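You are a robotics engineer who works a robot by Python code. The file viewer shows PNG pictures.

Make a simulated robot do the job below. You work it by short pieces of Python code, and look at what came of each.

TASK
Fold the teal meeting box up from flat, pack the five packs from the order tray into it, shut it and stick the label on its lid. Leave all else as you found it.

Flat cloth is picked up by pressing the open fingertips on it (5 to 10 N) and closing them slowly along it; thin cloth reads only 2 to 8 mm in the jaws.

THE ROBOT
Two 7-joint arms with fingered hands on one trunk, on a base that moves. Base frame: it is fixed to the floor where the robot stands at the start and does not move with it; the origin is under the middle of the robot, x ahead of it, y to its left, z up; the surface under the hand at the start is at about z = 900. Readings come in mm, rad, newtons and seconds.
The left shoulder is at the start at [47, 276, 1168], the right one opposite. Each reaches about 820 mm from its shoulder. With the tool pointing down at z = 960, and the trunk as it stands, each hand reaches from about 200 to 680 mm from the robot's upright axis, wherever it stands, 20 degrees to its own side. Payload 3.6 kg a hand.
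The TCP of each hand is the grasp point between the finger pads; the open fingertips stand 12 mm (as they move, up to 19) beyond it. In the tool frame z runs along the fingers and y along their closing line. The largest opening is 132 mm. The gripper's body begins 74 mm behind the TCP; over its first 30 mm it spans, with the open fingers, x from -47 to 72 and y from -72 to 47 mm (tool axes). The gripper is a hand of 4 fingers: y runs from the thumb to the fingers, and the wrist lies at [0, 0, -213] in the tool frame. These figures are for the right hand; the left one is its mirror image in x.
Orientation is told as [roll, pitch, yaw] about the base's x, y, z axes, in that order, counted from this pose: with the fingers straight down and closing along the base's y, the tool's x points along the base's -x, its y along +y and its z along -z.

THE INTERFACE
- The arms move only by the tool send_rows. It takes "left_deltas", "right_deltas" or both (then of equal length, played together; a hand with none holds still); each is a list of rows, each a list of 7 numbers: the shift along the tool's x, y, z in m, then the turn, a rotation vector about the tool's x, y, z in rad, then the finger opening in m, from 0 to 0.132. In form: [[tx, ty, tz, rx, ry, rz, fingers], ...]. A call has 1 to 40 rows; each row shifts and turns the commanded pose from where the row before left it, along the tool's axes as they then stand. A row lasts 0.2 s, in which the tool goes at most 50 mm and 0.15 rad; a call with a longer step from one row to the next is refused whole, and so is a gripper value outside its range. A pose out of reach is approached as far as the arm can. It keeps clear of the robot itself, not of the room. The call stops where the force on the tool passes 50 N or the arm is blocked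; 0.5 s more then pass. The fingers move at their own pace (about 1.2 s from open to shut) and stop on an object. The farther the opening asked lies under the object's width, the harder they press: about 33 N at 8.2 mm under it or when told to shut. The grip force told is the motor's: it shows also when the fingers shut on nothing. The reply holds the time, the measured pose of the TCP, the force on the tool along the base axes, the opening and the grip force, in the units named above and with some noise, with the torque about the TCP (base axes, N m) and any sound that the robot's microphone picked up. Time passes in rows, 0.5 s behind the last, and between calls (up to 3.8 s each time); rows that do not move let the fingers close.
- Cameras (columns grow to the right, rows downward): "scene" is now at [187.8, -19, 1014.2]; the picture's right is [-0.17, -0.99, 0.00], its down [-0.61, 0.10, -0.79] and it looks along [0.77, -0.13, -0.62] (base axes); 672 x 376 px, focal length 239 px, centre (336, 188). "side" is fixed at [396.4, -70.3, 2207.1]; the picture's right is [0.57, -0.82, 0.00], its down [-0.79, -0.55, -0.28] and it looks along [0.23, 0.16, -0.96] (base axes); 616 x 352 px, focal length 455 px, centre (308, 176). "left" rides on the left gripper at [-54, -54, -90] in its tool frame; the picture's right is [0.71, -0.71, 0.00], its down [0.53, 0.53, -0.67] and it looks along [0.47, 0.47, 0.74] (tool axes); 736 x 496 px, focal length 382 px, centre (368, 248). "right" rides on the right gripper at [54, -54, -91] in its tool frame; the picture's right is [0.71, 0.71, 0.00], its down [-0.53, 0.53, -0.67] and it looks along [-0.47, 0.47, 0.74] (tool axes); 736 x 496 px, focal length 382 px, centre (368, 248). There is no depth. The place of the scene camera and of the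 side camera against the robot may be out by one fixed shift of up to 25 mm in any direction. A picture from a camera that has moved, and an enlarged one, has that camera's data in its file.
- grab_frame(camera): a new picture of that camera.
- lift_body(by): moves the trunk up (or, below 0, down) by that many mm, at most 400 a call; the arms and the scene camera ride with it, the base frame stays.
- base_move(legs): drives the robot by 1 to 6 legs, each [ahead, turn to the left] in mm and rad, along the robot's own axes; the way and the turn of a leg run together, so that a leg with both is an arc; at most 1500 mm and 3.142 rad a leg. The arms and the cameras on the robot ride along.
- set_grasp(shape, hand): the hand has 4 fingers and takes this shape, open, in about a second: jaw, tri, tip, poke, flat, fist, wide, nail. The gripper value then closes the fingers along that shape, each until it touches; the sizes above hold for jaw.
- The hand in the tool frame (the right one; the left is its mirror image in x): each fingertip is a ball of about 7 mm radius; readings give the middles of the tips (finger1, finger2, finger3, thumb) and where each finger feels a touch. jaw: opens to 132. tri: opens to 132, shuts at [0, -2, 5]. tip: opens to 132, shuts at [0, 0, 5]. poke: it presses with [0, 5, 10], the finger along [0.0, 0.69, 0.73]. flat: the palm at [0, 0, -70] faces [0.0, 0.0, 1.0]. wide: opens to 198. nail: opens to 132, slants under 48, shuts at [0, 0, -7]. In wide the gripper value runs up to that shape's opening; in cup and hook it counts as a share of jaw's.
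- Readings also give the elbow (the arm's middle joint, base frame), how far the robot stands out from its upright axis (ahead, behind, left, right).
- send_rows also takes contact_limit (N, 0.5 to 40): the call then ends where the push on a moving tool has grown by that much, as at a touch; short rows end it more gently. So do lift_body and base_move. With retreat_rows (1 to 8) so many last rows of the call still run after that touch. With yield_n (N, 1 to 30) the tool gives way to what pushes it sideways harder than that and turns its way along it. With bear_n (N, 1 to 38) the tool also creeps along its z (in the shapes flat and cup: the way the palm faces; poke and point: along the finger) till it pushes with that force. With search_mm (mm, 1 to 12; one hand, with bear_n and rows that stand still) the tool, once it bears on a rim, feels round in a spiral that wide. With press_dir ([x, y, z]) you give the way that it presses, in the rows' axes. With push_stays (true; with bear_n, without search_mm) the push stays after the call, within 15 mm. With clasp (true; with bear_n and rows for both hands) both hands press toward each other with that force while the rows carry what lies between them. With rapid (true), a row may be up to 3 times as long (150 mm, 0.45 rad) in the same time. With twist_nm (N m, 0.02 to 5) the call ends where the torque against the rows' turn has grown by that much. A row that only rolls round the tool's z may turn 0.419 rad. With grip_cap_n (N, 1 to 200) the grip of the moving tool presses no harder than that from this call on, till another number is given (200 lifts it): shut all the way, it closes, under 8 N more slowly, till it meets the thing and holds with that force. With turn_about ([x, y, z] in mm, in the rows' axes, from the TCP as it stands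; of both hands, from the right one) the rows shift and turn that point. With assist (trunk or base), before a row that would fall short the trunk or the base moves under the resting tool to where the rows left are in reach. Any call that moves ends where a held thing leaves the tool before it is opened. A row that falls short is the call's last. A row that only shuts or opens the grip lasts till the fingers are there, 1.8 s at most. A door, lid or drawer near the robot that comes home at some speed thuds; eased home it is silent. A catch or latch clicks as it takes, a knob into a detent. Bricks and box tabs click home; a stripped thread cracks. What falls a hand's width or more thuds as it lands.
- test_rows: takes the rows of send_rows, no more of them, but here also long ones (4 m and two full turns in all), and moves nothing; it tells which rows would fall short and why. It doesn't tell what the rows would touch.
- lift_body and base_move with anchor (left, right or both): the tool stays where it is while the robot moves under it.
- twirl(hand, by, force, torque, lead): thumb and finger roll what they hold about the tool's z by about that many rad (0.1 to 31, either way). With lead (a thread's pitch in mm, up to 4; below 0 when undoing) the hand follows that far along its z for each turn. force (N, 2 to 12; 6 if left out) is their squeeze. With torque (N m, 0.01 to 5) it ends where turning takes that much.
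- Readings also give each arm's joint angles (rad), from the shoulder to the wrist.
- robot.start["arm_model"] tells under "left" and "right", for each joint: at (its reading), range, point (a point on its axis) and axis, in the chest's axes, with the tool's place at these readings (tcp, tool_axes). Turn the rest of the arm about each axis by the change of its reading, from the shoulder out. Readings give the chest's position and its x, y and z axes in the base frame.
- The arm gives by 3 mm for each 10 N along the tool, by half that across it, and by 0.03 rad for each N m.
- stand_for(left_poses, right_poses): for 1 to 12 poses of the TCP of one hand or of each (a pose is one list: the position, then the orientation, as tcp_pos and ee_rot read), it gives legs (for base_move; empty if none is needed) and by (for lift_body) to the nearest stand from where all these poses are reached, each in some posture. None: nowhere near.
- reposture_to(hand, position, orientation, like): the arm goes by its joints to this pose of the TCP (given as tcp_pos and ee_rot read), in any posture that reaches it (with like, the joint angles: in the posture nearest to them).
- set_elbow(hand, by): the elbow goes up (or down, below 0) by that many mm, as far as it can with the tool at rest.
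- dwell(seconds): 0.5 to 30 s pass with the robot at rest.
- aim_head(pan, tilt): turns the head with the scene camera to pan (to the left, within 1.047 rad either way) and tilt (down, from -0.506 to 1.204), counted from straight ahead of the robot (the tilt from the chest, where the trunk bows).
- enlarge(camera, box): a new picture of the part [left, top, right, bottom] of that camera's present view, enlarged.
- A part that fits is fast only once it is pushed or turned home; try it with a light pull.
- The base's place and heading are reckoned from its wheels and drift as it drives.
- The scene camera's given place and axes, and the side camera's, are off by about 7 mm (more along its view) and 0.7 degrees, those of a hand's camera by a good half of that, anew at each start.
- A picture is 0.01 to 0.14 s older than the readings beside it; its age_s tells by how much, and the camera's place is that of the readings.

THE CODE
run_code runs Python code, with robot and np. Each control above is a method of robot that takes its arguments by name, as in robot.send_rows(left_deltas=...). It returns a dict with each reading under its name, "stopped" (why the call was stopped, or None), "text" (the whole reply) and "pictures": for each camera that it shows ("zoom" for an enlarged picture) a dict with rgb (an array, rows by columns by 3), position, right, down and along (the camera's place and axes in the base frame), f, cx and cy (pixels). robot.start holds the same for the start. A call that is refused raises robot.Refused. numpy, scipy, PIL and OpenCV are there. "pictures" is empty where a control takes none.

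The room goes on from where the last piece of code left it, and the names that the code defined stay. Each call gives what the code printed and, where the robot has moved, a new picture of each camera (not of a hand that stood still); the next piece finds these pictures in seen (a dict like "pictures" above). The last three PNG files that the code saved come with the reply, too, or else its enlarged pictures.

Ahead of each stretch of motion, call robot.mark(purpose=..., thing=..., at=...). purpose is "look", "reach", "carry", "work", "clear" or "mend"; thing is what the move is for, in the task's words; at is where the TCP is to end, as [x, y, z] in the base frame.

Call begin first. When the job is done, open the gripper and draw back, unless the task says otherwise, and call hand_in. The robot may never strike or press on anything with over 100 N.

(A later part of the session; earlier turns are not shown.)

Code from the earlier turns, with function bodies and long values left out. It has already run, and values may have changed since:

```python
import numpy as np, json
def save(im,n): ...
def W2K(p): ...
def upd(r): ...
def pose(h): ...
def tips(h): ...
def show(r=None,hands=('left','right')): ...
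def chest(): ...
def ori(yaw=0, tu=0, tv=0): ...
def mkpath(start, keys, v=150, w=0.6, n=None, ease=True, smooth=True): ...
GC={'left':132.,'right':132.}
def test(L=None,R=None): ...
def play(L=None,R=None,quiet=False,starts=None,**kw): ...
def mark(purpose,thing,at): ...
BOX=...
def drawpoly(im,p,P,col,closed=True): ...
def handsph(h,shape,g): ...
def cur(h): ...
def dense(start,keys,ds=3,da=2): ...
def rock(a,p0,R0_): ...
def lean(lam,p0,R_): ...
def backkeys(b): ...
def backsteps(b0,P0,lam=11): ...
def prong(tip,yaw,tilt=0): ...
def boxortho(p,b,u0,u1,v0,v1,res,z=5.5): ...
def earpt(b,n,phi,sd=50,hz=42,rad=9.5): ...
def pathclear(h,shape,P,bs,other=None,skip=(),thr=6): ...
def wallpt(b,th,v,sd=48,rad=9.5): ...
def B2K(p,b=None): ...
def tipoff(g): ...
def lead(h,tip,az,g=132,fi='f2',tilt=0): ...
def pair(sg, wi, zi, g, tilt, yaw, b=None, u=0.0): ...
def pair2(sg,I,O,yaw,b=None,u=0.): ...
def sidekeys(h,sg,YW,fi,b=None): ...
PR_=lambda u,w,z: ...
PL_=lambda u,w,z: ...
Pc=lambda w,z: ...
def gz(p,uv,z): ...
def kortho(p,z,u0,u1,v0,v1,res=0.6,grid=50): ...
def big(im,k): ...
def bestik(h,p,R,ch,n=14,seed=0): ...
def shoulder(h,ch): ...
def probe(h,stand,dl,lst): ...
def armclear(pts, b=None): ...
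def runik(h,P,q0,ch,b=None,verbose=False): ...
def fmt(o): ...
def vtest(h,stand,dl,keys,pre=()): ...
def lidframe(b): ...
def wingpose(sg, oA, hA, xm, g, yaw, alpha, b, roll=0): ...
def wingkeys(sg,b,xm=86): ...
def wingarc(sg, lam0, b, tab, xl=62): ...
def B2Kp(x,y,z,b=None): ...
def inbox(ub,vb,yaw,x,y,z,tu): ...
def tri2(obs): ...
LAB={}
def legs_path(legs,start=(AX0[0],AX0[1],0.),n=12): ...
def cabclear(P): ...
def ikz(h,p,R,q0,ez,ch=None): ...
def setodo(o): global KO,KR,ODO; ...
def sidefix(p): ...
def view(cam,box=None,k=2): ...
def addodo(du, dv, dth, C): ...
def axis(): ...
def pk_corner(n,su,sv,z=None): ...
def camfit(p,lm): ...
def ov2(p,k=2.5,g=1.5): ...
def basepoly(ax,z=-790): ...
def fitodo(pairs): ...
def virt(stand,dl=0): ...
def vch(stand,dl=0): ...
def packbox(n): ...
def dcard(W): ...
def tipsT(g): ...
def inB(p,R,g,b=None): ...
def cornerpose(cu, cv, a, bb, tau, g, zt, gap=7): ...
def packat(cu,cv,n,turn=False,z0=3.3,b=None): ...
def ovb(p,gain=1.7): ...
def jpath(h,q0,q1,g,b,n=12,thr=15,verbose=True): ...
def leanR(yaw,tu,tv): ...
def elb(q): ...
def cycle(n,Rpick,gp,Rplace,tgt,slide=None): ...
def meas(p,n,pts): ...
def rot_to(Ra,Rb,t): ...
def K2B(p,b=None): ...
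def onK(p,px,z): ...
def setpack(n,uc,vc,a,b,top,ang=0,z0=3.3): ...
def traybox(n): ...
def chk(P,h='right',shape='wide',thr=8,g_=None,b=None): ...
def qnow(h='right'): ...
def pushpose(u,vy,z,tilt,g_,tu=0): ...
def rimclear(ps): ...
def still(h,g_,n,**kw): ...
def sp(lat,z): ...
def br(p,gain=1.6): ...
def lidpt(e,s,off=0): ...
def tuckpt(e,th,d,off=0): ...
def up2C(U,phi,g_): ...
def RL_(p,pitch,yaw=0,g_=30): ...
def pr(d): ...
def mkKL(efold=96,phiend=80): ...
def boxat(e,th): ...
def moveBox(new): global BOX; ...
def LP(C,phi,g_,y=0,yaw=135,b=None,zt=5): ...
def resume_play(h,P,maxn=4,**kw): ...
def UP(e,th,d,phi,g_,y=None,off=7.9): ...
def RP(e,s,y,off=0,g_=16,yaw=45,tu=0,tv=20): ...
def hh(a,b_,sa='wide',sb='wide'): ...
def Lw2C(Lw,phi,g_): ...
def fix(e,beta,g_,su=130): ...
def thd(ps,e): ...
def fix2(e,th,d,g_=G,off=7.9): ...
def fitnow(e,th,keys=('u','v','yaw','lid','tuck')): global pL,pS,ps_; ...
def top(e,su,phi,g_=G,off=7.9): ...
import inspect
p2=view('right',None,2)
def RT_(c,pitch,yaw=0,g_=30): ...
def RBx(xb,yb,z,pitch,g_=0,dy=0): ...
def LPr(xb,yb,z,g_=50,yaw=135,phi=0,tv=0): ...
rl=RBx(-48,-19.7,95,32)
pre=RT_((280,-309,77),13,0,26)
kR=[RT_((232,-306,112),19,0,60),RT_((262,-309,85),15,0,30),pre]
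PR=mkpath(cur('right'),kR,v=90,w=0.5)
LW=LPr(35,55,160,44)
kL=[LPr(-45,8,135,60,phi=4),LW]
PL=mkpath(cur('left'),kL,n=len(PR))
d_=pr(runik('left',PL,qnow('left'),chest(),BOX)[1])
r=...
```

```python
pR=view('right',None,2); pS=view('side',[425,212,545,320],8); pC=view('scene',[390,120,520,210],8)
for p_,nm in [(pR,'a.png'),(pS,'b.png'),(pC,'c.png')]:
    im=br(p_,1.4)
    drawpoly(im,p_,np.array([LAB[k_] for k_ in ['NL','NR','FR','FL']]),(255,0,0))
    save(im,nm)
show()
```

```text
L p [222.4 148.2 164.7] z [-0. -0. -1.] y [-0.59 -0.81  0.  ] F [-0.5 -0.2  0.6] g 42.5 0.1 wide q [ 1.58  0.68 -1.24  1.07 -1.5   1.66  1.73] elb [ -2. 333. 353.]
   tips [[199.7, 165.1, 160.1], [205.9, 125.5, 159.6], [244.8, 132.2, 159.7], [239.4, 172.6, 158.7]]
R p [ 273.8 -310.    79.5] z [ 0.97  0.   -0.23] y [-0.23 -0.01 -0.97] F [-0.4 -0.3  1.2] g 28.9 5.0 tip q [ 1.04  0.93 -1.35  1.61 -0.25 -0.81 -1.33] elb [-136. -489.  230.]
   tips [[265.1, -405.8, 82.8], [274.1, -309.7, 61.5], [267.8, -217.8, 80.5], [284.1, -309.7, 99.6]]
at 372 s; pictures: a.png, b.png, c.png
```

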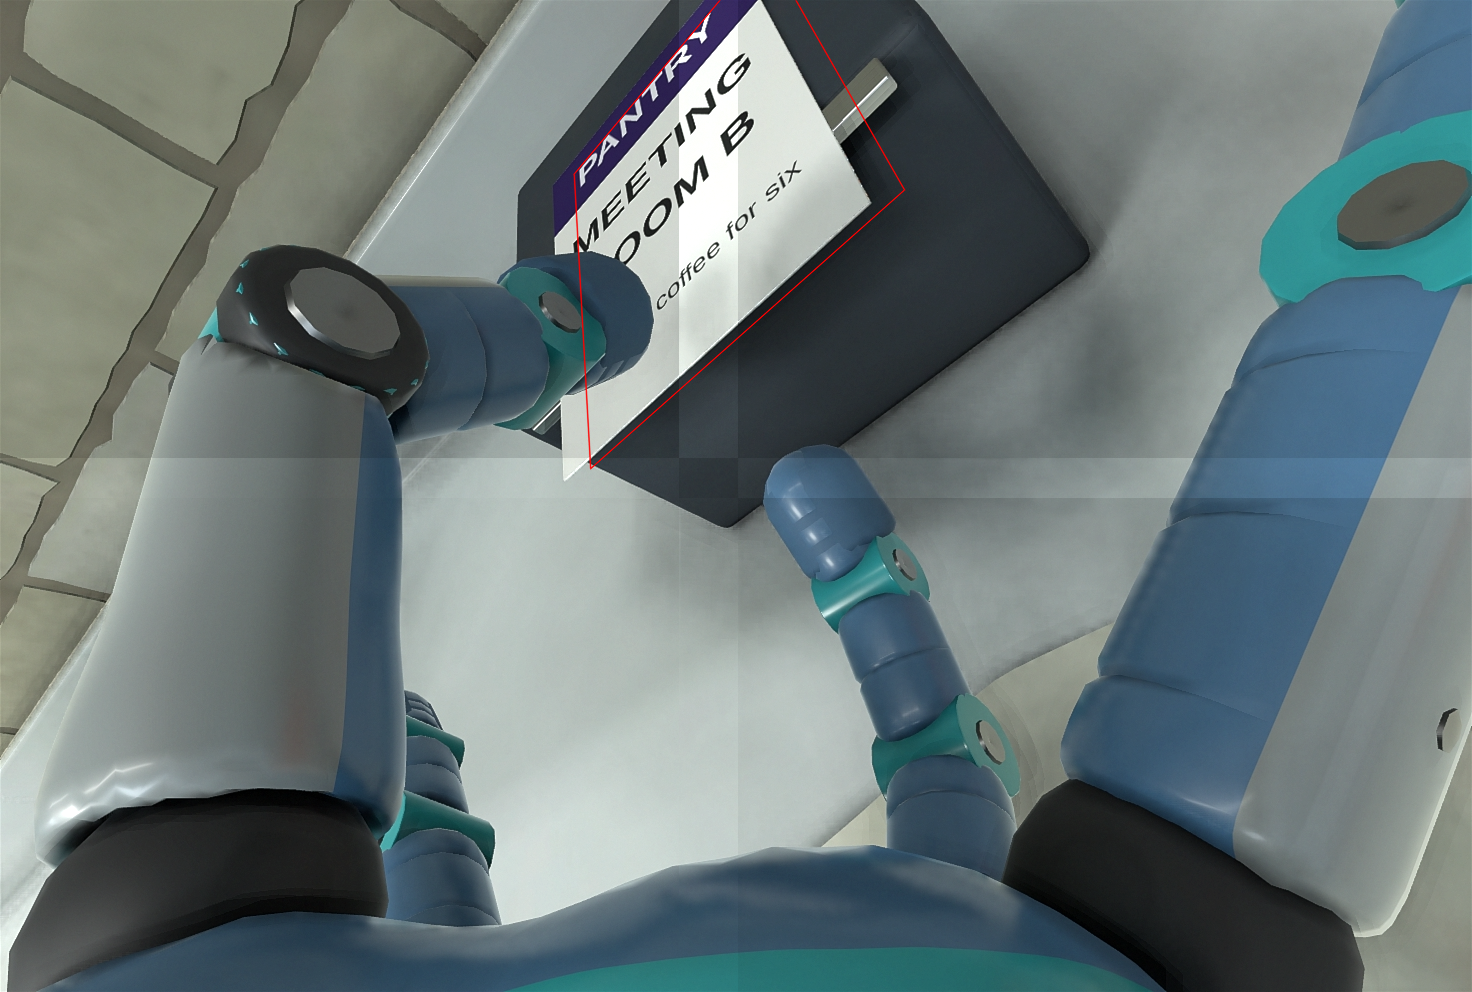

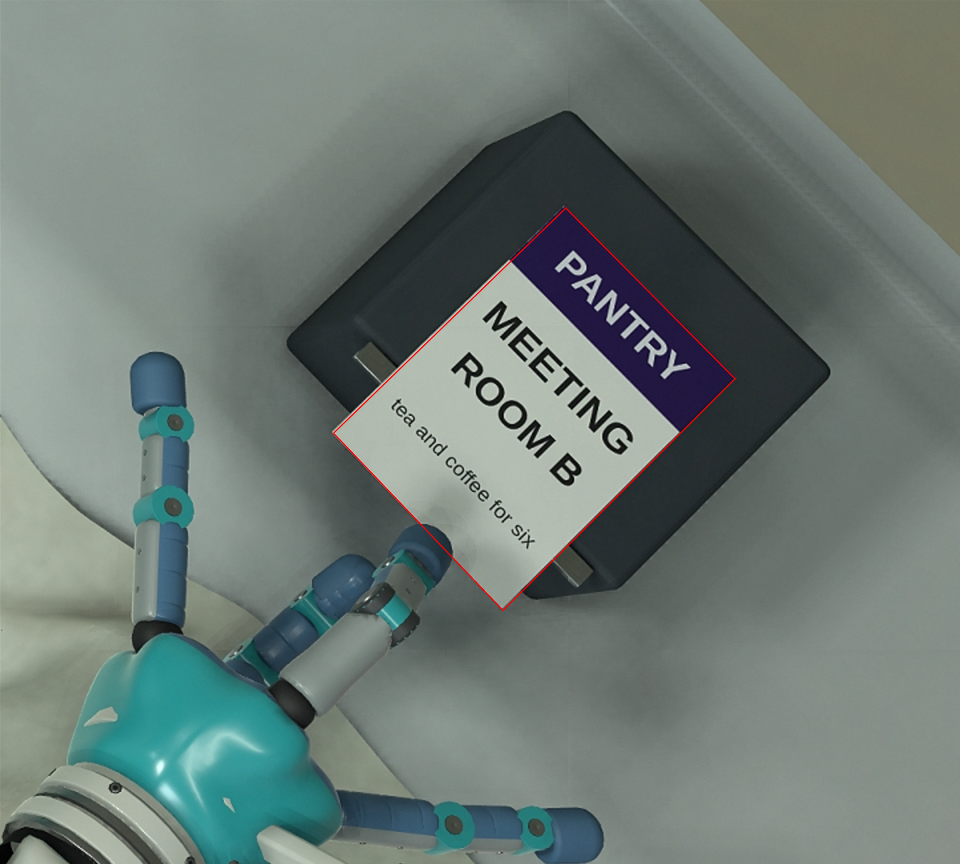

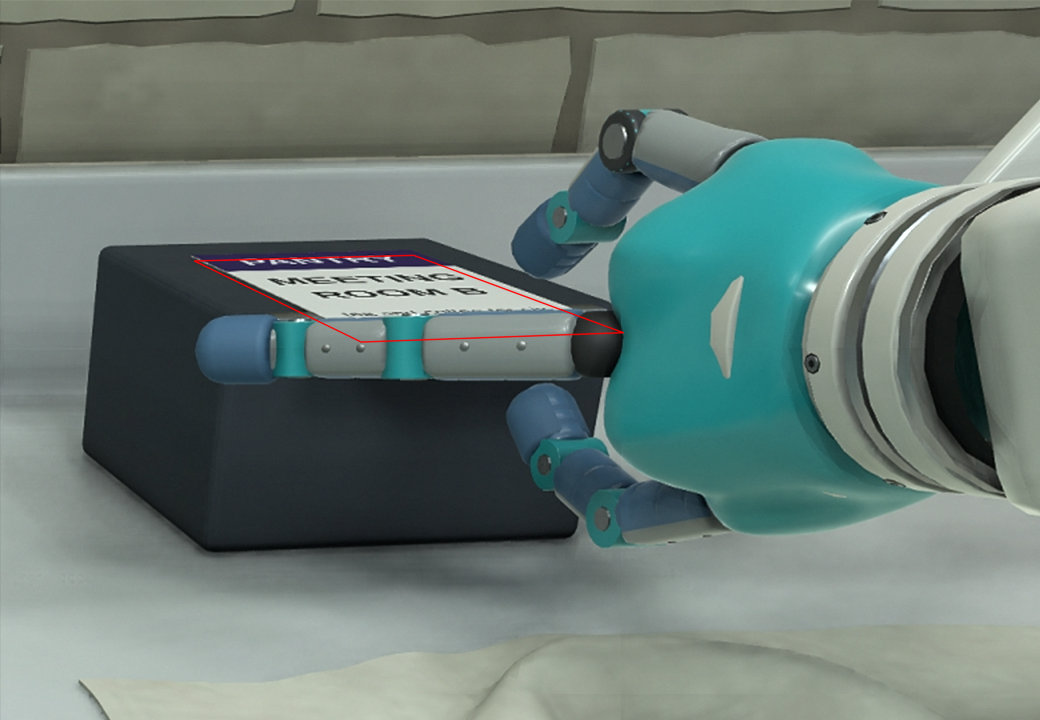

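```python
for nm,a_,b_,c_ in [('NL',(565,481),(687,304),(333,432)),('NR',(871,203),(893,101),(502,609)),('FL',(553,186),(613,95),(565,206))]:
    print(nm,tri2([(pR,a_),(p2,b_)]),tri2([(pR,a_),(pS,c_)]),tri2([(pR,a_),(p2,b_),(pS,c_)]))
print('foot R',onK(pR,(1091,258),0),onK(p2,(1020,137),0))
print('foot L',onK(pR,(727,528),0),onK(pS,(286,343),0),onK(pC,(207,551),0))
print('foot R',onK(pS,(535,600),0),onK(pC,(577,537),0))
# where do fingertips show in the side view against their readings
im=br(pS,1.4)
for t in tips('right'):
    drawpoly(im,pS,np.array([t+[1,1,0],t+[1,-1,0],t+[-1,-1,0],t+[-1,1,0]]),(255,0,0))
save(im,'b.png')
```

```text
NL (array([ 298.34, -264.99,   76.31]), [0.9, 0.9]) (array([ 294.87, -269.18,   78.85]), [1.4, 1.4]) (array([ 294.68, -268.58,   79.67]), [1.5, 1.4, 1.6])
NR (array([ 309.2 , -341.04,   69.28]), [0.5, 0.5]) (array([ 295.49, -344.34,   79.02]), [1.5, 1.5]) (array([ 295.18, -343.63,   80.16]), [1.6, 1.5, 1.9])
FL (array([ 417.67, -261.7 ,   75.74]), [0.8, 0.8]) (array([ 408.73, -267.28,   79.11]), [2.3, 2.3]) (array([ 408.37, -266.64,   80.06]), [2.2, 1.5, 2.7])
foot R [ 334.59 -362.8     0.  ] [ 336.4 -361.6    0. ]
foot L [ 332.34 -242.89    0.  ] [ 331.3  -249.79    0.  ] [ 336.07 -251.41    0.  ]
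foot R [ 332.37 -368.48    0.  ] [ 335.79 -370.6     0.  ]
at 372 s; pictures: b.png
```

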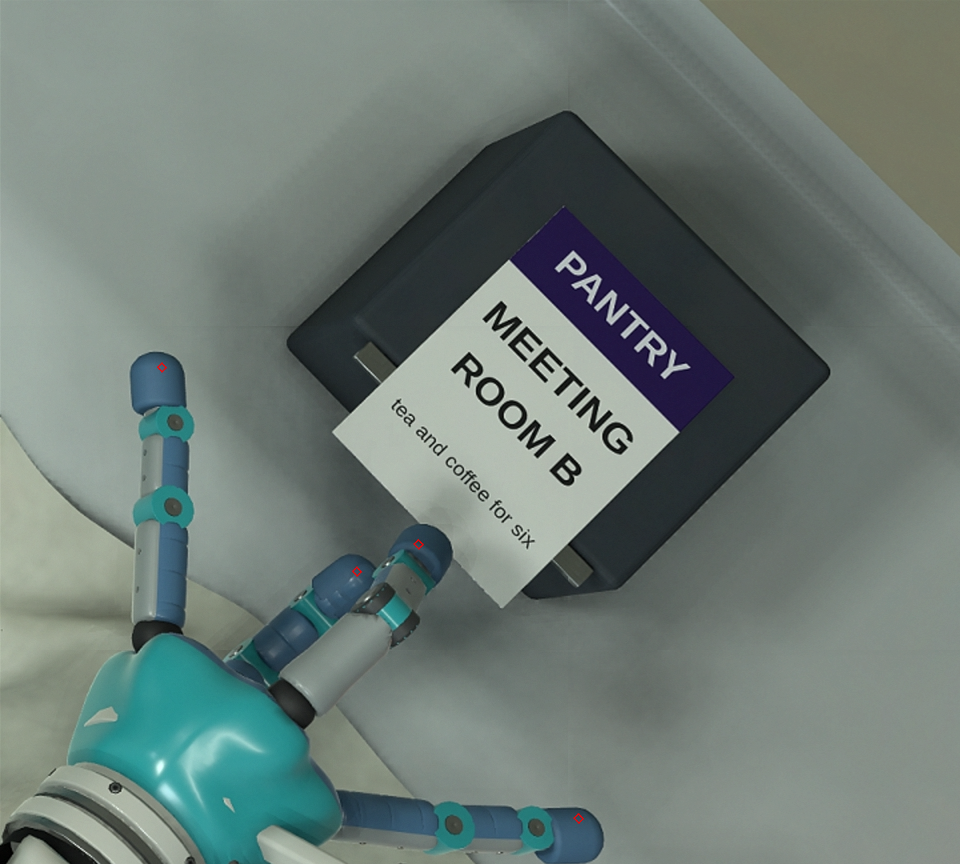

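```python
gp=RT_((308,-307,78),12,0,22)
PR=mkpath(cur('right'),[gp],v=45,w=0.4)
mark('reach','label',gp[0])
r=play(None,PR,contact_limit=4)
if not r['stopped']:
    r=still('right',0,4,grip_cap_n=12); show(r,('right',))
pR=view('right',None,2); save(br(pR,1.3),'a.png')
pS=view('side',[425,212,545,320],8); save(br(pS,1.3),'b.png')
pC=view('scene',[390,120,520,210],8); save(br(pC,1.3),'c.png')
```

```text
t 374.2 stopped: None
  > right joints allow a turn about the tool's z of: [4.538, -2.618]
R p [ 303.4 -307.9   79.7] z [ 0.98 -0.   -0.21] y [-0.21  0.01 -0.98] F [ 0.2 -0.1  0.1] g 21.5 0.0 tip q [ 1.06  0.86 -1.33  1.46 -0.27 -0.74 -1.31] elb [-123. -471.  222.]
   tips [[294.0, -403.7, 81.8], [303.7, -307.3, 61.3], [295.2, -211.9, 82.4], [312.6, -308.6, 96.6]]
t 376.1 stopped: None
  > right_touch: [-, [0.1, 0.2, 4.5], -, [0.0, 0.5, 5.2]]
  > right joints allow a turn about the tool's z of: [4.538, -2.618]
R p [ 304.  -306.8   79.5] z [ 0.98 -0.   -0.21] y [-0.21  0.   -0.98] F [-0.4  0.1  0.6] g 0.0 11.9 tip q [ 1.06  0.85 -1.33  1.46 -0.28 -0.74 -1.31] elb [-123. -471.  222.]
   tips [[302.6, -392.1, 80.2], [308.9, -306.3, 74.4], [303.2, -221.5, 80.1], [308.3, -306.7, 82.3]]
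at 376 s; pictures: scene, right, side, a.png, b.png, c.png
```

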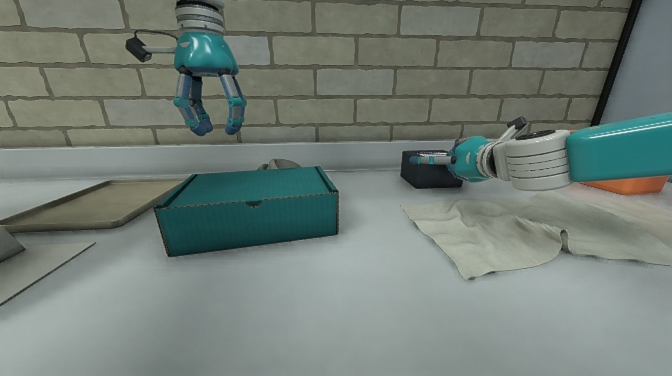

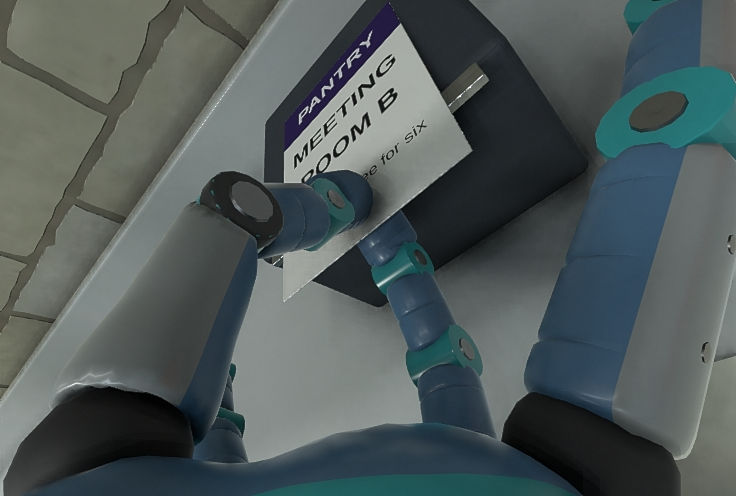

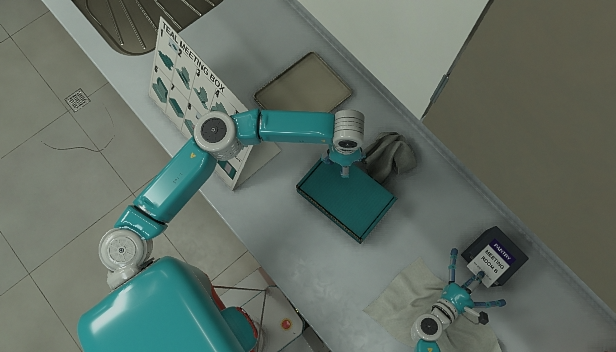

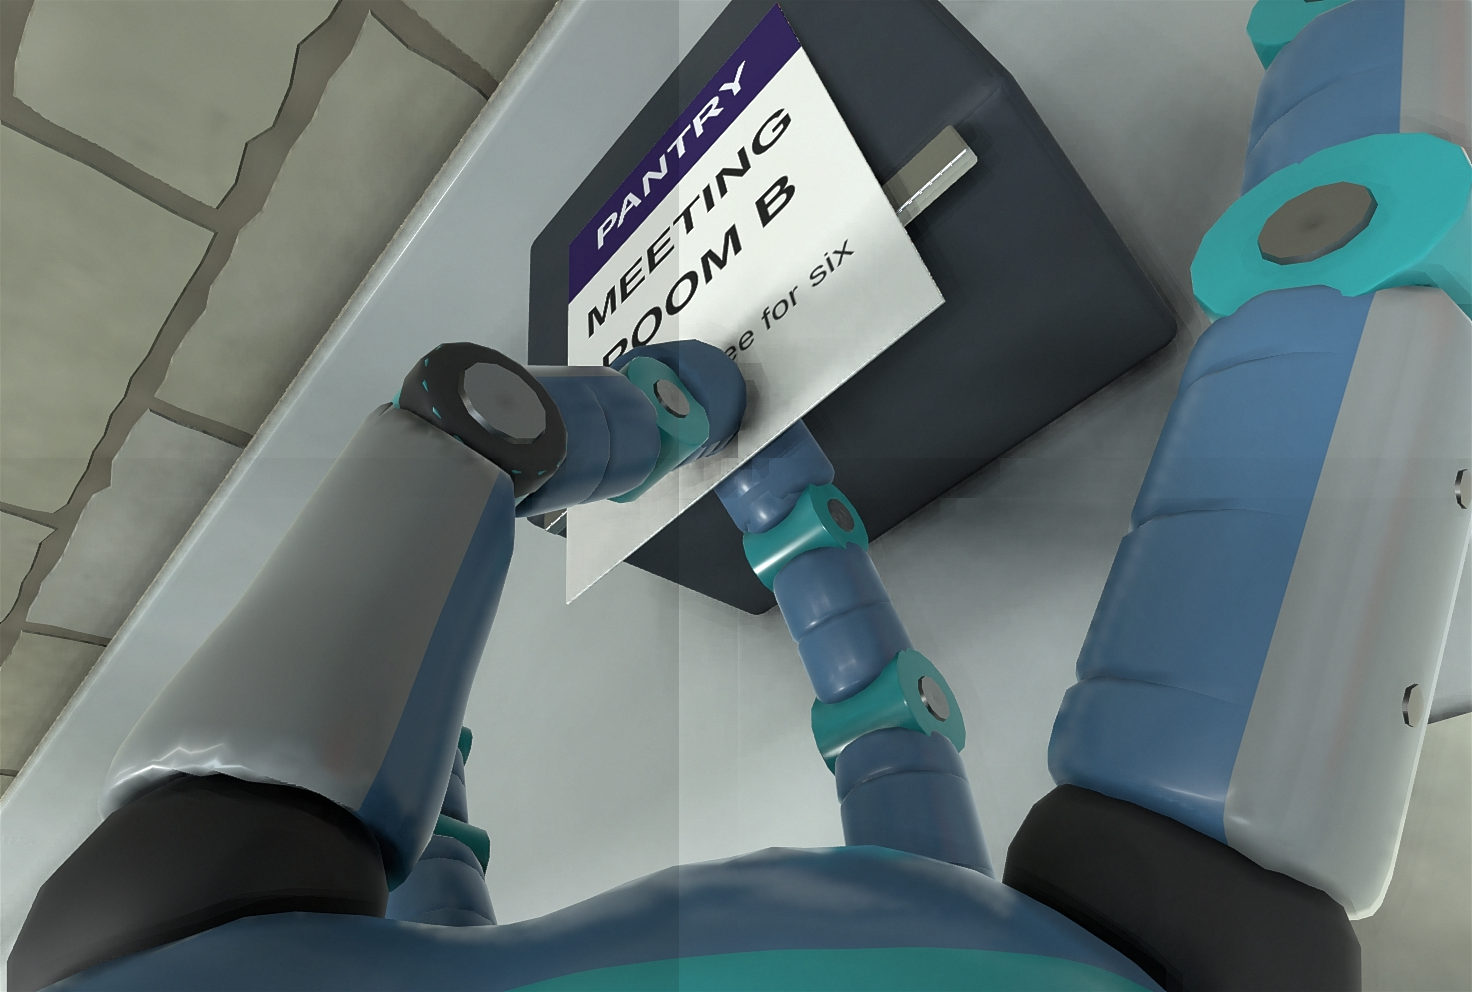

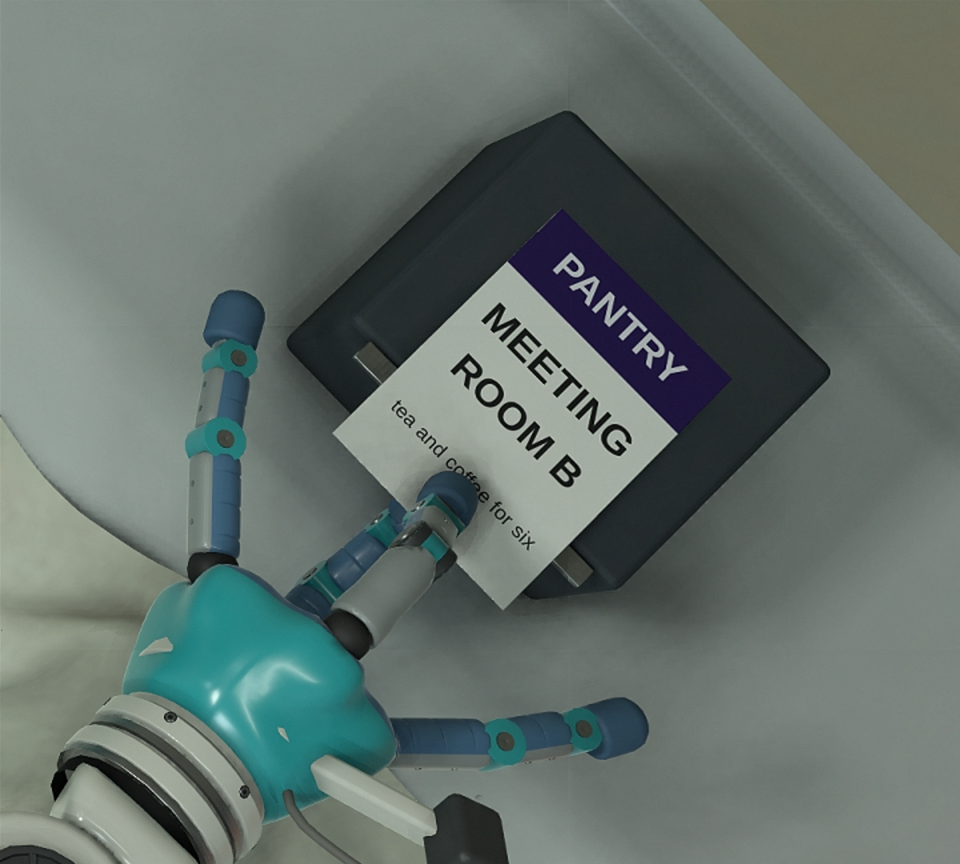

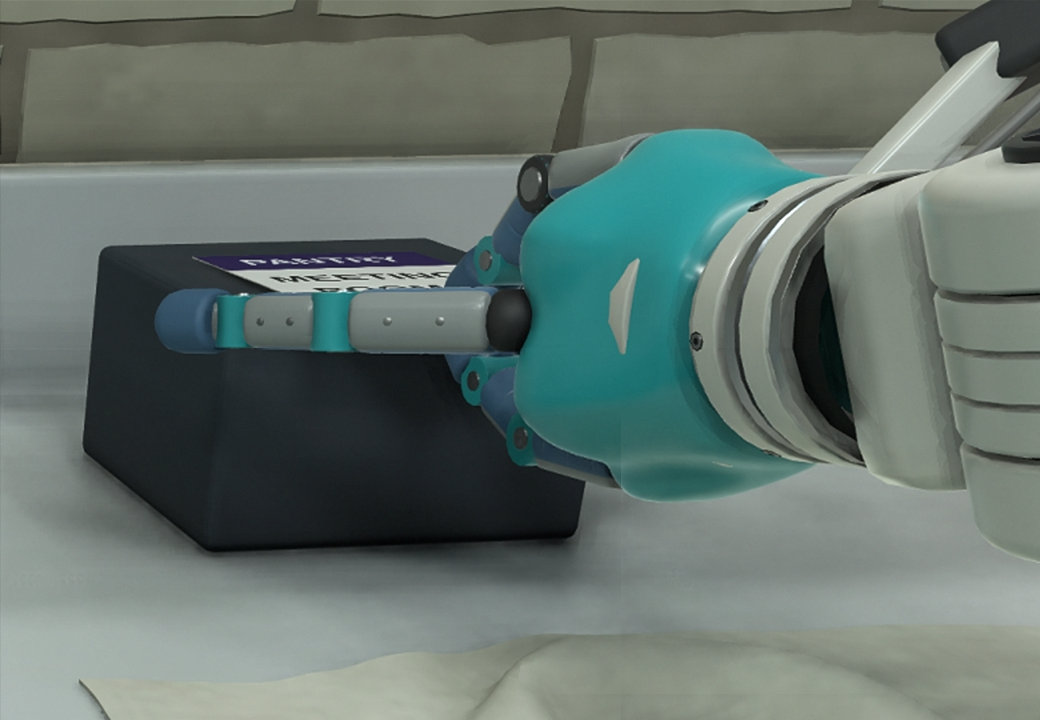

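```python
k=[RT_((309,-307,92),15,0,0),RT_((310,-307,112),19,0,0)]
PR=mkpath(cur('right'),k,v=35,w=0.4)
mark('work','label',k[-1][0])
r=resume_play('right',PR,contact_limit=6); show(r,('right',))
pR=view('right',None,2); save(br(pR,1.3),'a.png')
pS=view('side',[425,212,545,320],8); save(br(pS,1.3),'b.png')
pC=view('scene',[390,100,520,200],8); save(br(pC,1.3),'c.png')
```

```text
t 378.0 stopped: None
  > right_touch: [-, [0.4, 0.3, 4.3], -, [0.1, 0.1, 4.4]]
  > right joints allow a turn about the tool's z of: [4.712, -2.618]
R p [ 307.  -308.8  113.2] z [ 0.95  0.   -0.32] y [-0.32  0.   -0.95] F [-0.1 -0.8 -1.1] g 0.0 12.2 tip q [ 1.22  0.93 -1.4   1.52  0.06 -0.73 -1.48] elb [-116. -478.  268.]
   tips [[310.2, -383.2, 111.4], [311.3, -308.2, 107.5], [311.2, -233.1, 111.7], [311.6, -308.7, 115.5]]
at 378 s; pictures: scene, right, side, a.png, b.png, c.png
```

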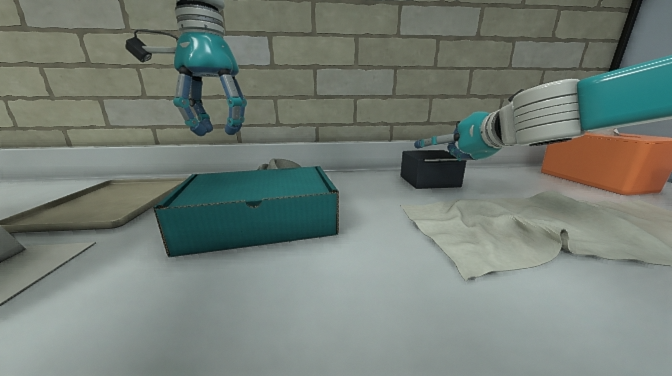

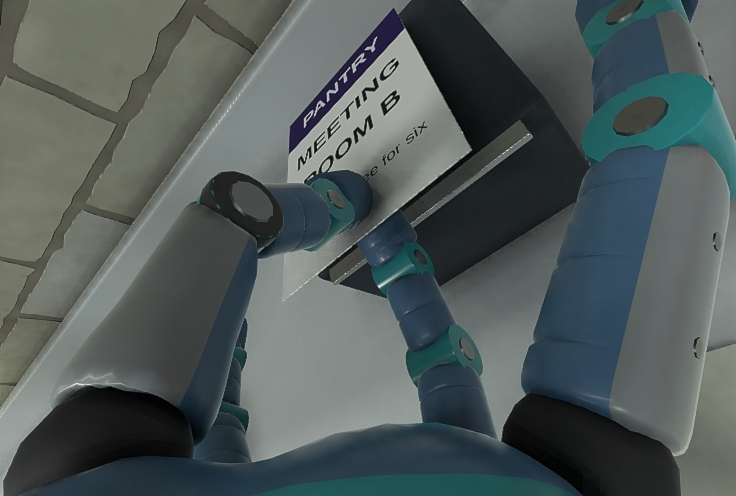

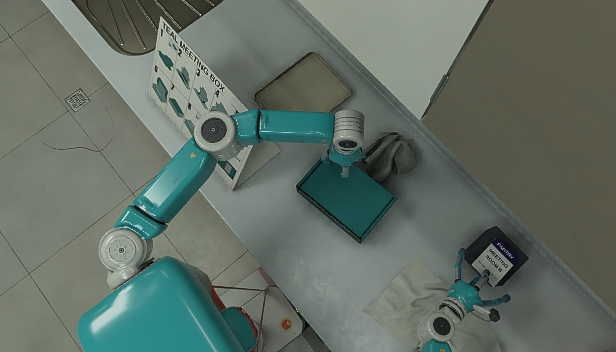

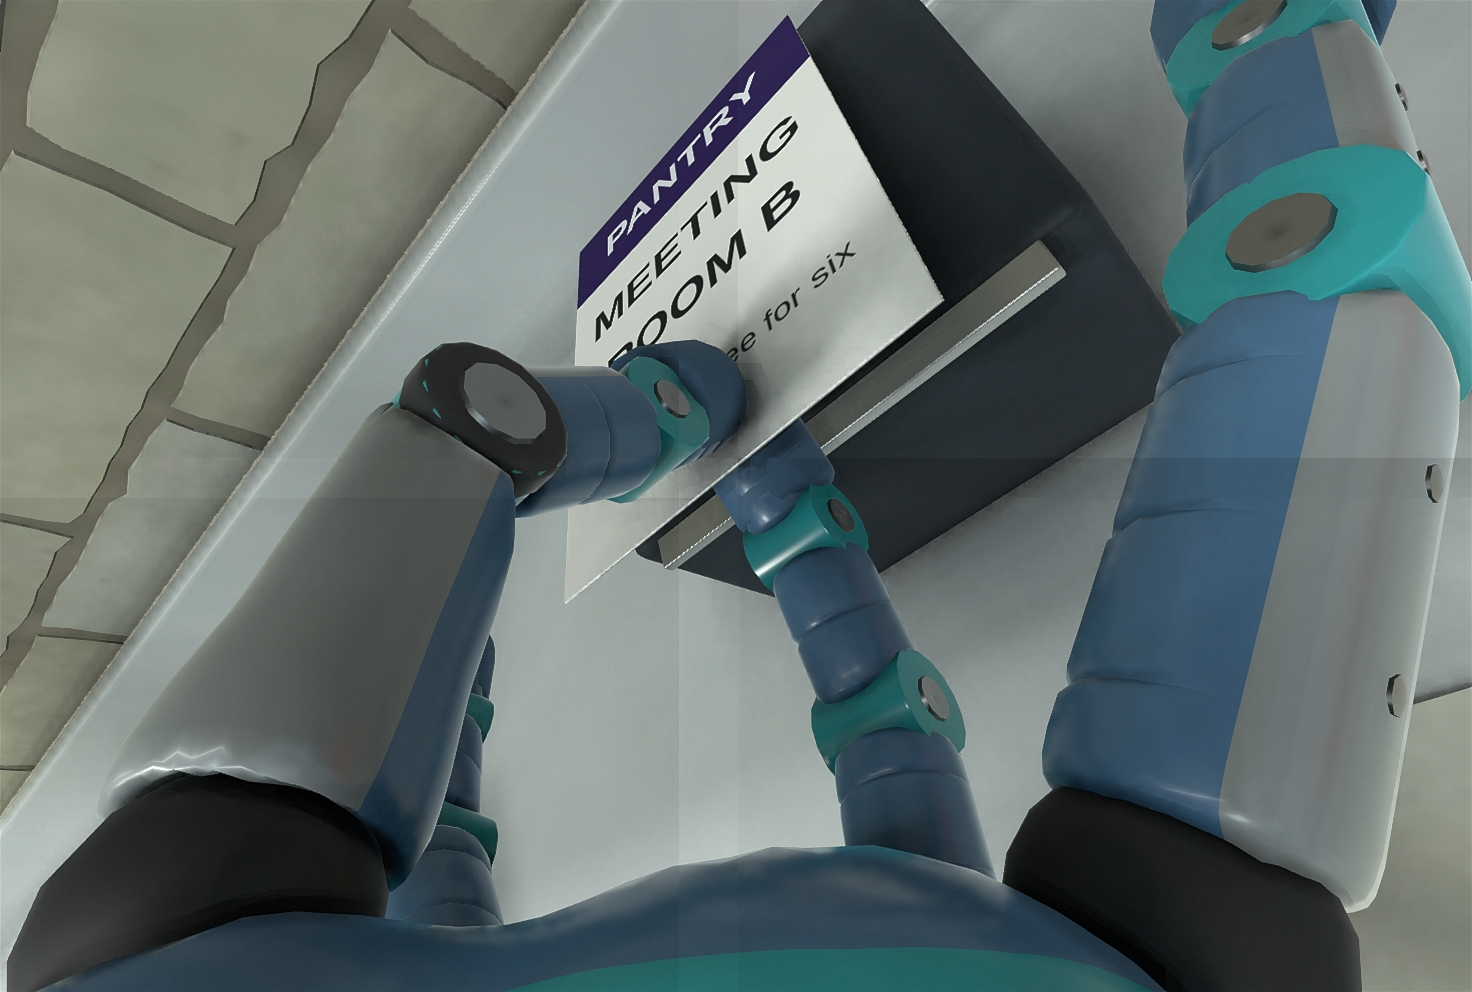

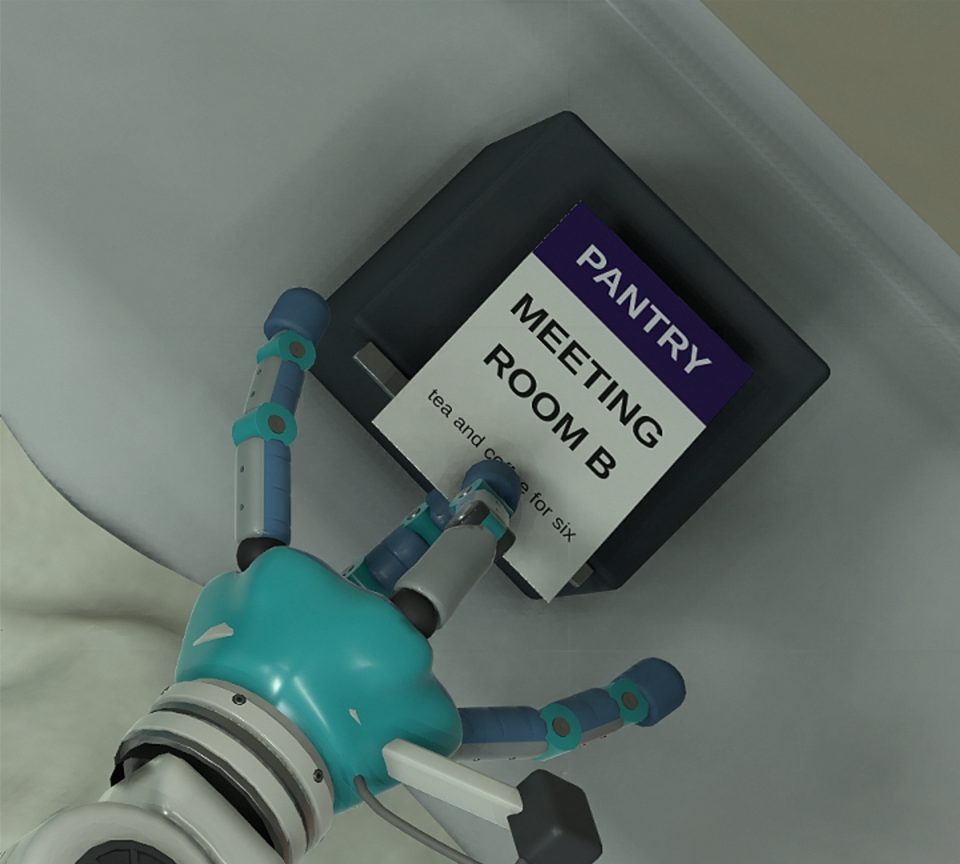

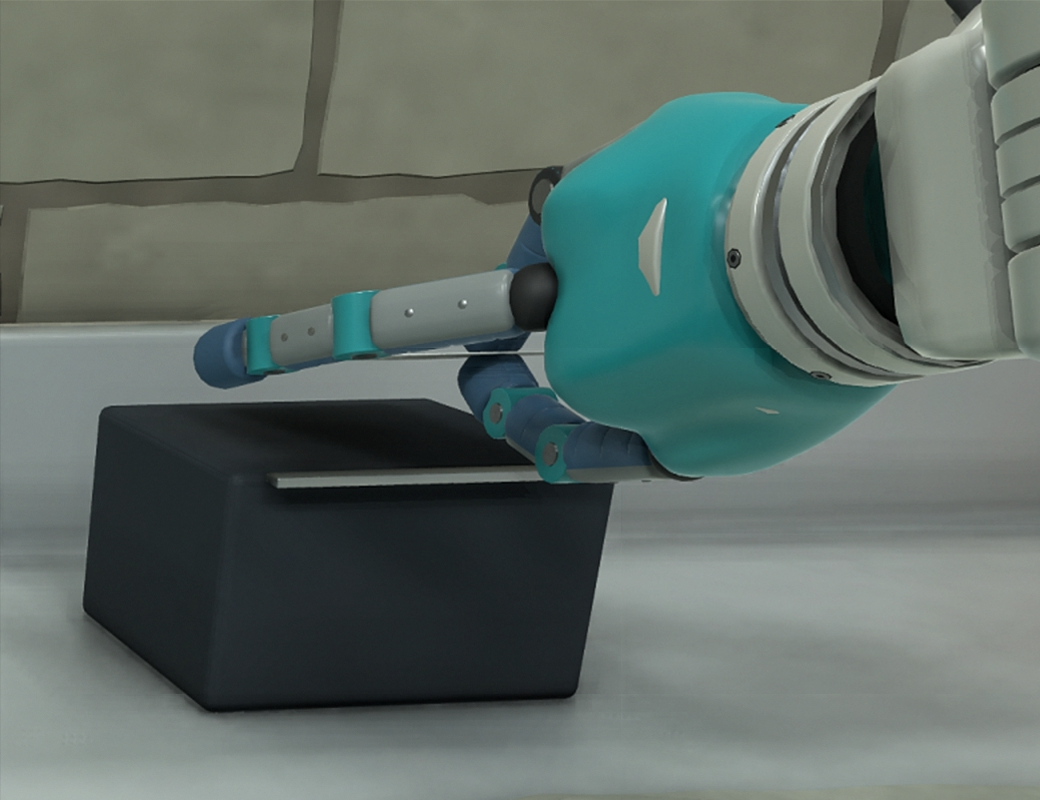

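```python
obs={'NL':((566,603),(372,422)),'NR':((943,301),(550,602)),'FR':((790,14),(753,372)),'FL':((581,243),(580,200)),'PL':((577,308),(532,252)),'PR':((810,56),(706,426))}
pp,RR=pose('right')[:2]
LT={}
for k_,(a_,b_) in obs.items():
    X,e_=tri2([(pR,a_),(pS,b_)]); LT[k_]=RR.T@(X-pp); print(k_,X.round(1),e_,LT[k_].round(1))
print(np.linalg.norm(LT['NL']-LT['NR']),np.linalg.norm(LT['FL']-LT['FR']),np.linalg.norm(LT['NL']-LT['FL']),np.linalg.norm(LT['NR']-LT['FR']))
# single camera fit of a flat 76x114 rectangle
import cv2
def pnp(p,pts2,pts3):
    K_=np.array([[p['f'],0,p['cx']],[0,p['f'],p['cy']],[0,0,1.]])
    ok,rv,tv=cv2.solvePnP(np.array(pts3,float),np.array(pts2,float),K_,None,flags=cv2.SOLVEPNP_IPPE)
    Rm=cv2.Rodrigues(rv)[0]; C_=np.array([p['right'],p['down'],p['along']]).T
    Pc=(Rm@np.array(pts3,float).T+tv).T
    uv=Pc[:,:2]/Pc[:,2:]*p['f']+[p['cx'],p['cy']]
    return np.array([W2K(np.array(p['position'])+C_@q_) for q_ in Pc]),np.abs(uv-pts2).max()
Q,err=pnp(pR,[obs[k_][0] for k_ in ['NL','NR','FR','FL']],[(0,38,0),(0,-38,0),(114,-38,0),(114,38,0)])
print(Q.round(1),err); print(((Q-pp)@RR).round(1))
im=br(pR,1.3)
for t in tips('right'):
    drawpoly(im,pR,np.array([t+[.5,.5,0],t+[.5,-.5,0],t+[-.5,-.5,0],t+[-.5,.5,0]]),(255,0,0))
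save(im,'a.png')
```

```text
NL [ 295.5 -270.   116.3] [0.4, 0.4] [-38.8   0.9 -11.8]
NR [ 295.9 -344.7  118.3] [1.3, 1.3] [ 35.9  -1.4 -12.3]
FR [ 408.6 -342.5   95.8] [2.0, 2.0] [ 34.  -16.1 101.7]
FL [ 407.6 -268.    96.9] [0.6, 0.6] [-40.6 -16.6 100.6]
PL [ 380.1 -268.   101.7] [1.4, 1.4] [-40.6 -12.3  73.1]
PR [ 381.4 -342.9  101.3] [2.1, 2.1] [ 34.3 -12.7  74.2]
74.66657591475963 74.52251518129523 113.81402744884691 114.95498142468765
[[ 298.5 -266.3  113.1]
 [ 299.4 -342.3  112. ]
 [ 411.9 -340.7   93.6]
 [ 411.  -264.8   94.6]] 6.252167911956803
[[-42.5   3.   -7.9]
 [ 33.5   3.4  -7. ]
 [ 32.3 -15.1 105.5]
 [-43.7 -15.5 104.6]]
at 378 s; pictures: a.png
```

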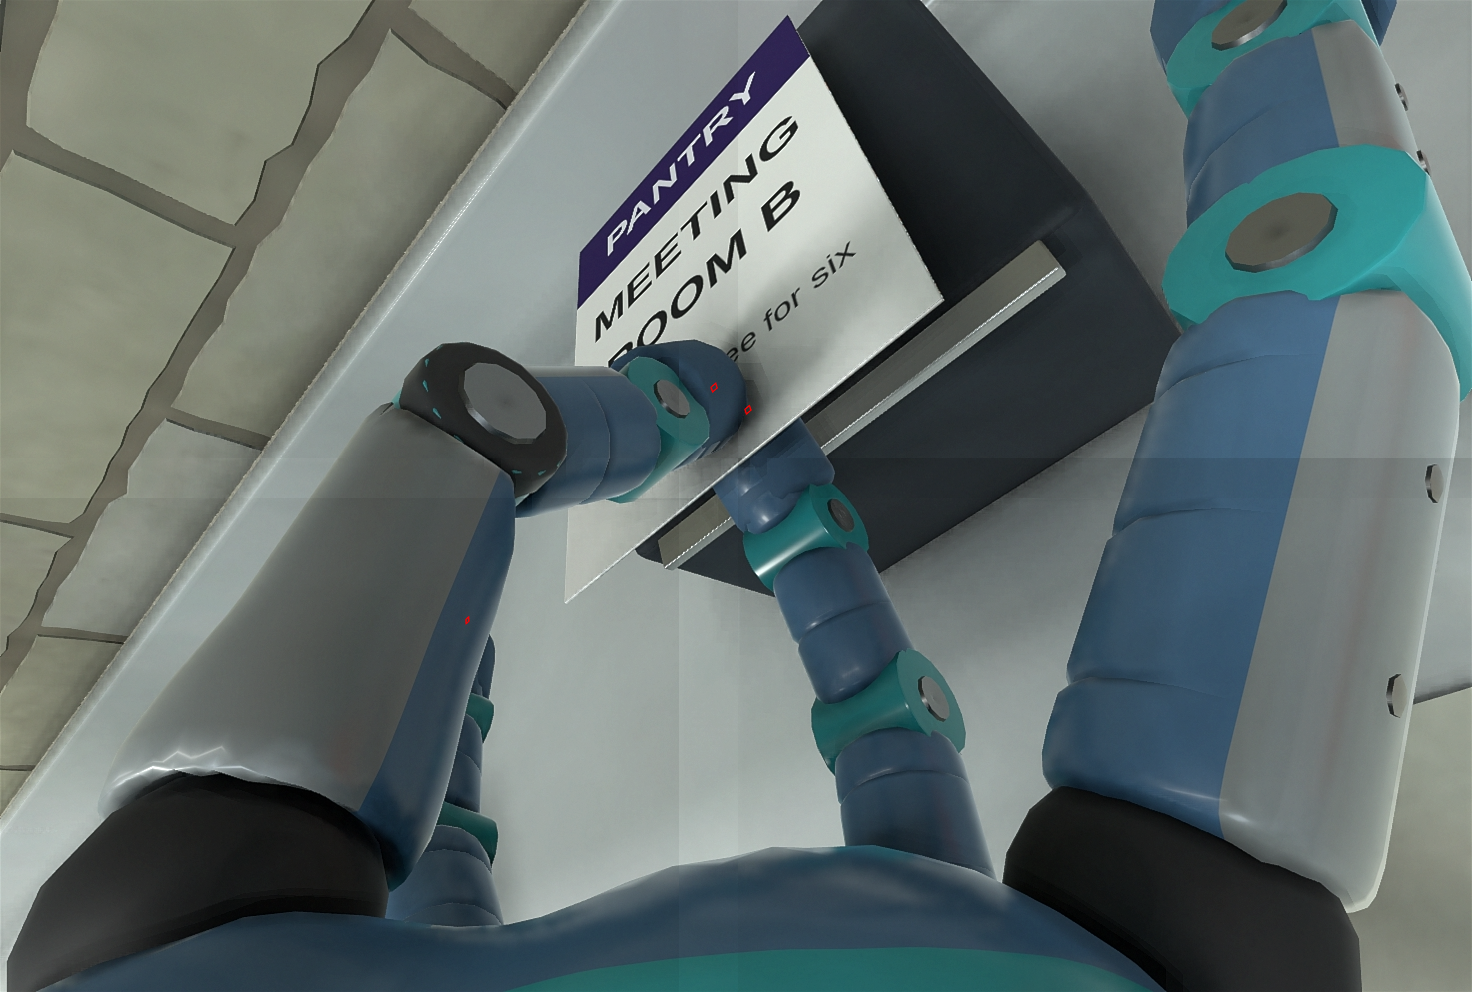

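```python
YL=-19.7-2.0
hov=RBx(-31,YL,136,30,0,-1)
k=[RT_((298,-297,140),20,0,0),RT_((235,-190,162),22,2,0),RT_((180,-30,162),26,6,0),hov]
PR=mkpath(cur('right'),k,v=170,w=0.5)
lay=[RBx(-31.5,YL,118,33,0,-1),RBx(-34.5,YL,108,34,0,-1),RBx(-36,YL,100,34,0,-1)]
print(len(PR)); print(pr(runik('right',PR+lay,qnow('right'),chest(),BOX)[1]))
LC=np.array([LT[k_] for k_ in ['NL','NR','FR','FL']])
for ps in PR[::2]+[hov]+lay:
    C_=ps[0]+LC@ps[1].T; print(ps[0].round(0),C_[2:].mean(0).round(0),K2B(C_[2:].mean(0)).round(1),hh(cur('left'),ps,'wide','tip'))
chk(PR+lay,'right','tip',8)
t_=test(None,PR+dense(hov,lay) if False else PR)
```

```text
14
{'err': 0.0, 'ea': 0.0, 'marg': 0.57, 'j': 6.0, 'at': [168.0, 16.0, 156.0], 'card': 246.0, 'lid': 160.0, 'ez': 265.0}
[ 301. -304.  130.] [ 401. -301.  112.] [ 142.8 -418.6  111.8] (318, 'f3m', 'f3T')
[ 269. -264.  155.] [ 369. -259.  135.] [ 117.7 -372.6  134.5] (270, 'f2m', 'f3T')
[ 235. -201.  164.] [ 335. -195.  141.] [  94.1 -303.7  141.2] (201, 'f2m', 'f3T')
[ 209. -141.  164.] [ 308. -132.  139.] [  77.5 -237.4  139.1] (140, 'f2m', 'f3T')
[187. -78. 164.] [285. -66. 137.] [  64.8 -169.1  136.5] (83, 'f2m', 'f3T')
[173. -15. 163.] [270.  -1. 132.] [  59.7 -102.1  132.4] (42, 'f2m', 'f3T')
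[164.  48. 144.] [259.  64. 109.] [ 59.6 -36.3 109.2] (44, 'f1d', 'f3T')
[163.  63. 138.] [258.  80. 102.] [ 60.5 -20.  102.1] (43, 'f1d', 'f3T')
[163.  63. 121.] [255.  80.  79.] [ 58.1 -20.   79.4] (50, 'f1T', 'f3T')
[160.  63. 111.] [251.  79.  68.] [ 54.4 -20.   67.8] (56, 'f2d', 'thm')
[158.  63. 103.] [250.  79.  60.] [ 52.9 -20.   59.8] (60, 'f2d', 'thm')
16 [158.  63. 103.] [('f2m', 'front', 7.9)]
TEST every row is in reach
right fingertips at the last pose, as now bent (base frame): [[650.0, -52.0, 1036.0], [656.0, 23.0, 1032.0], [664.0, 98.0, 1036.0], [659.0, 23.0, 1039.0]]
at 378 s; pictures: scene, side
```

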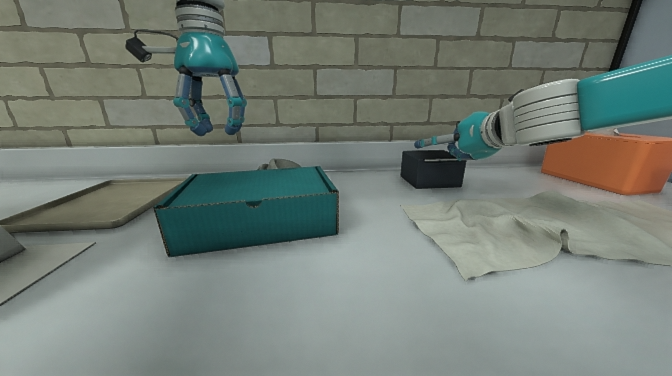

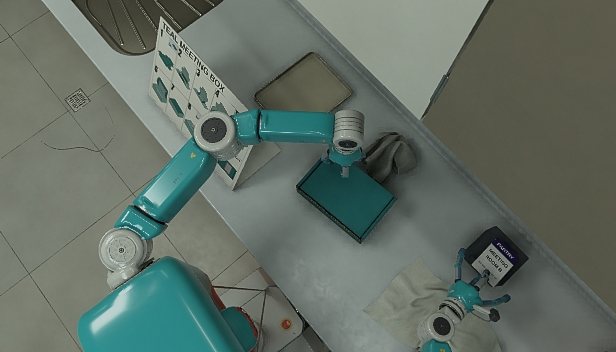

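```python
mark('carry','label',hov[0])
r=resume_play('right',PR); show(r,('right',))
pR=view('right',None,2); save(br(pR,1.3),'a.png')
pS=view('side',[280,115,440,275],6); save(br(pS,1.3),'b.png')
pL=view('left',None,2); save(br(pL,1.3),'c.png')
```

```text
t 381.2 stopped: None
  > right_touch: [-, [-0.6, -0.3, 3.8], -, [0.1, -0.5, 5.4]]
  > right joints allow a turn about the tool's z of: [2.443, -1.92]
R p [161.9  64.7 138.1] z [ 0.86  0.12 -0.5 ] y [-0.49 -0.07 -0.87] F [-0.5 -0.1  0. ] g 0.0 11.9 tip q [ 1.51  0.19 -1.39  1.58  0.4  -1.42 -1.53] elb [ -43. -247.  283.]
   tips [[174.8, -8.6, 136.1], [164.9, 65.7, 131.7], [155.3, 140.2, 135.4], [166.7, 65.5, 139.4]]
at 381 s; pictures: scene, right, side, a.png, b.png, c.png
```

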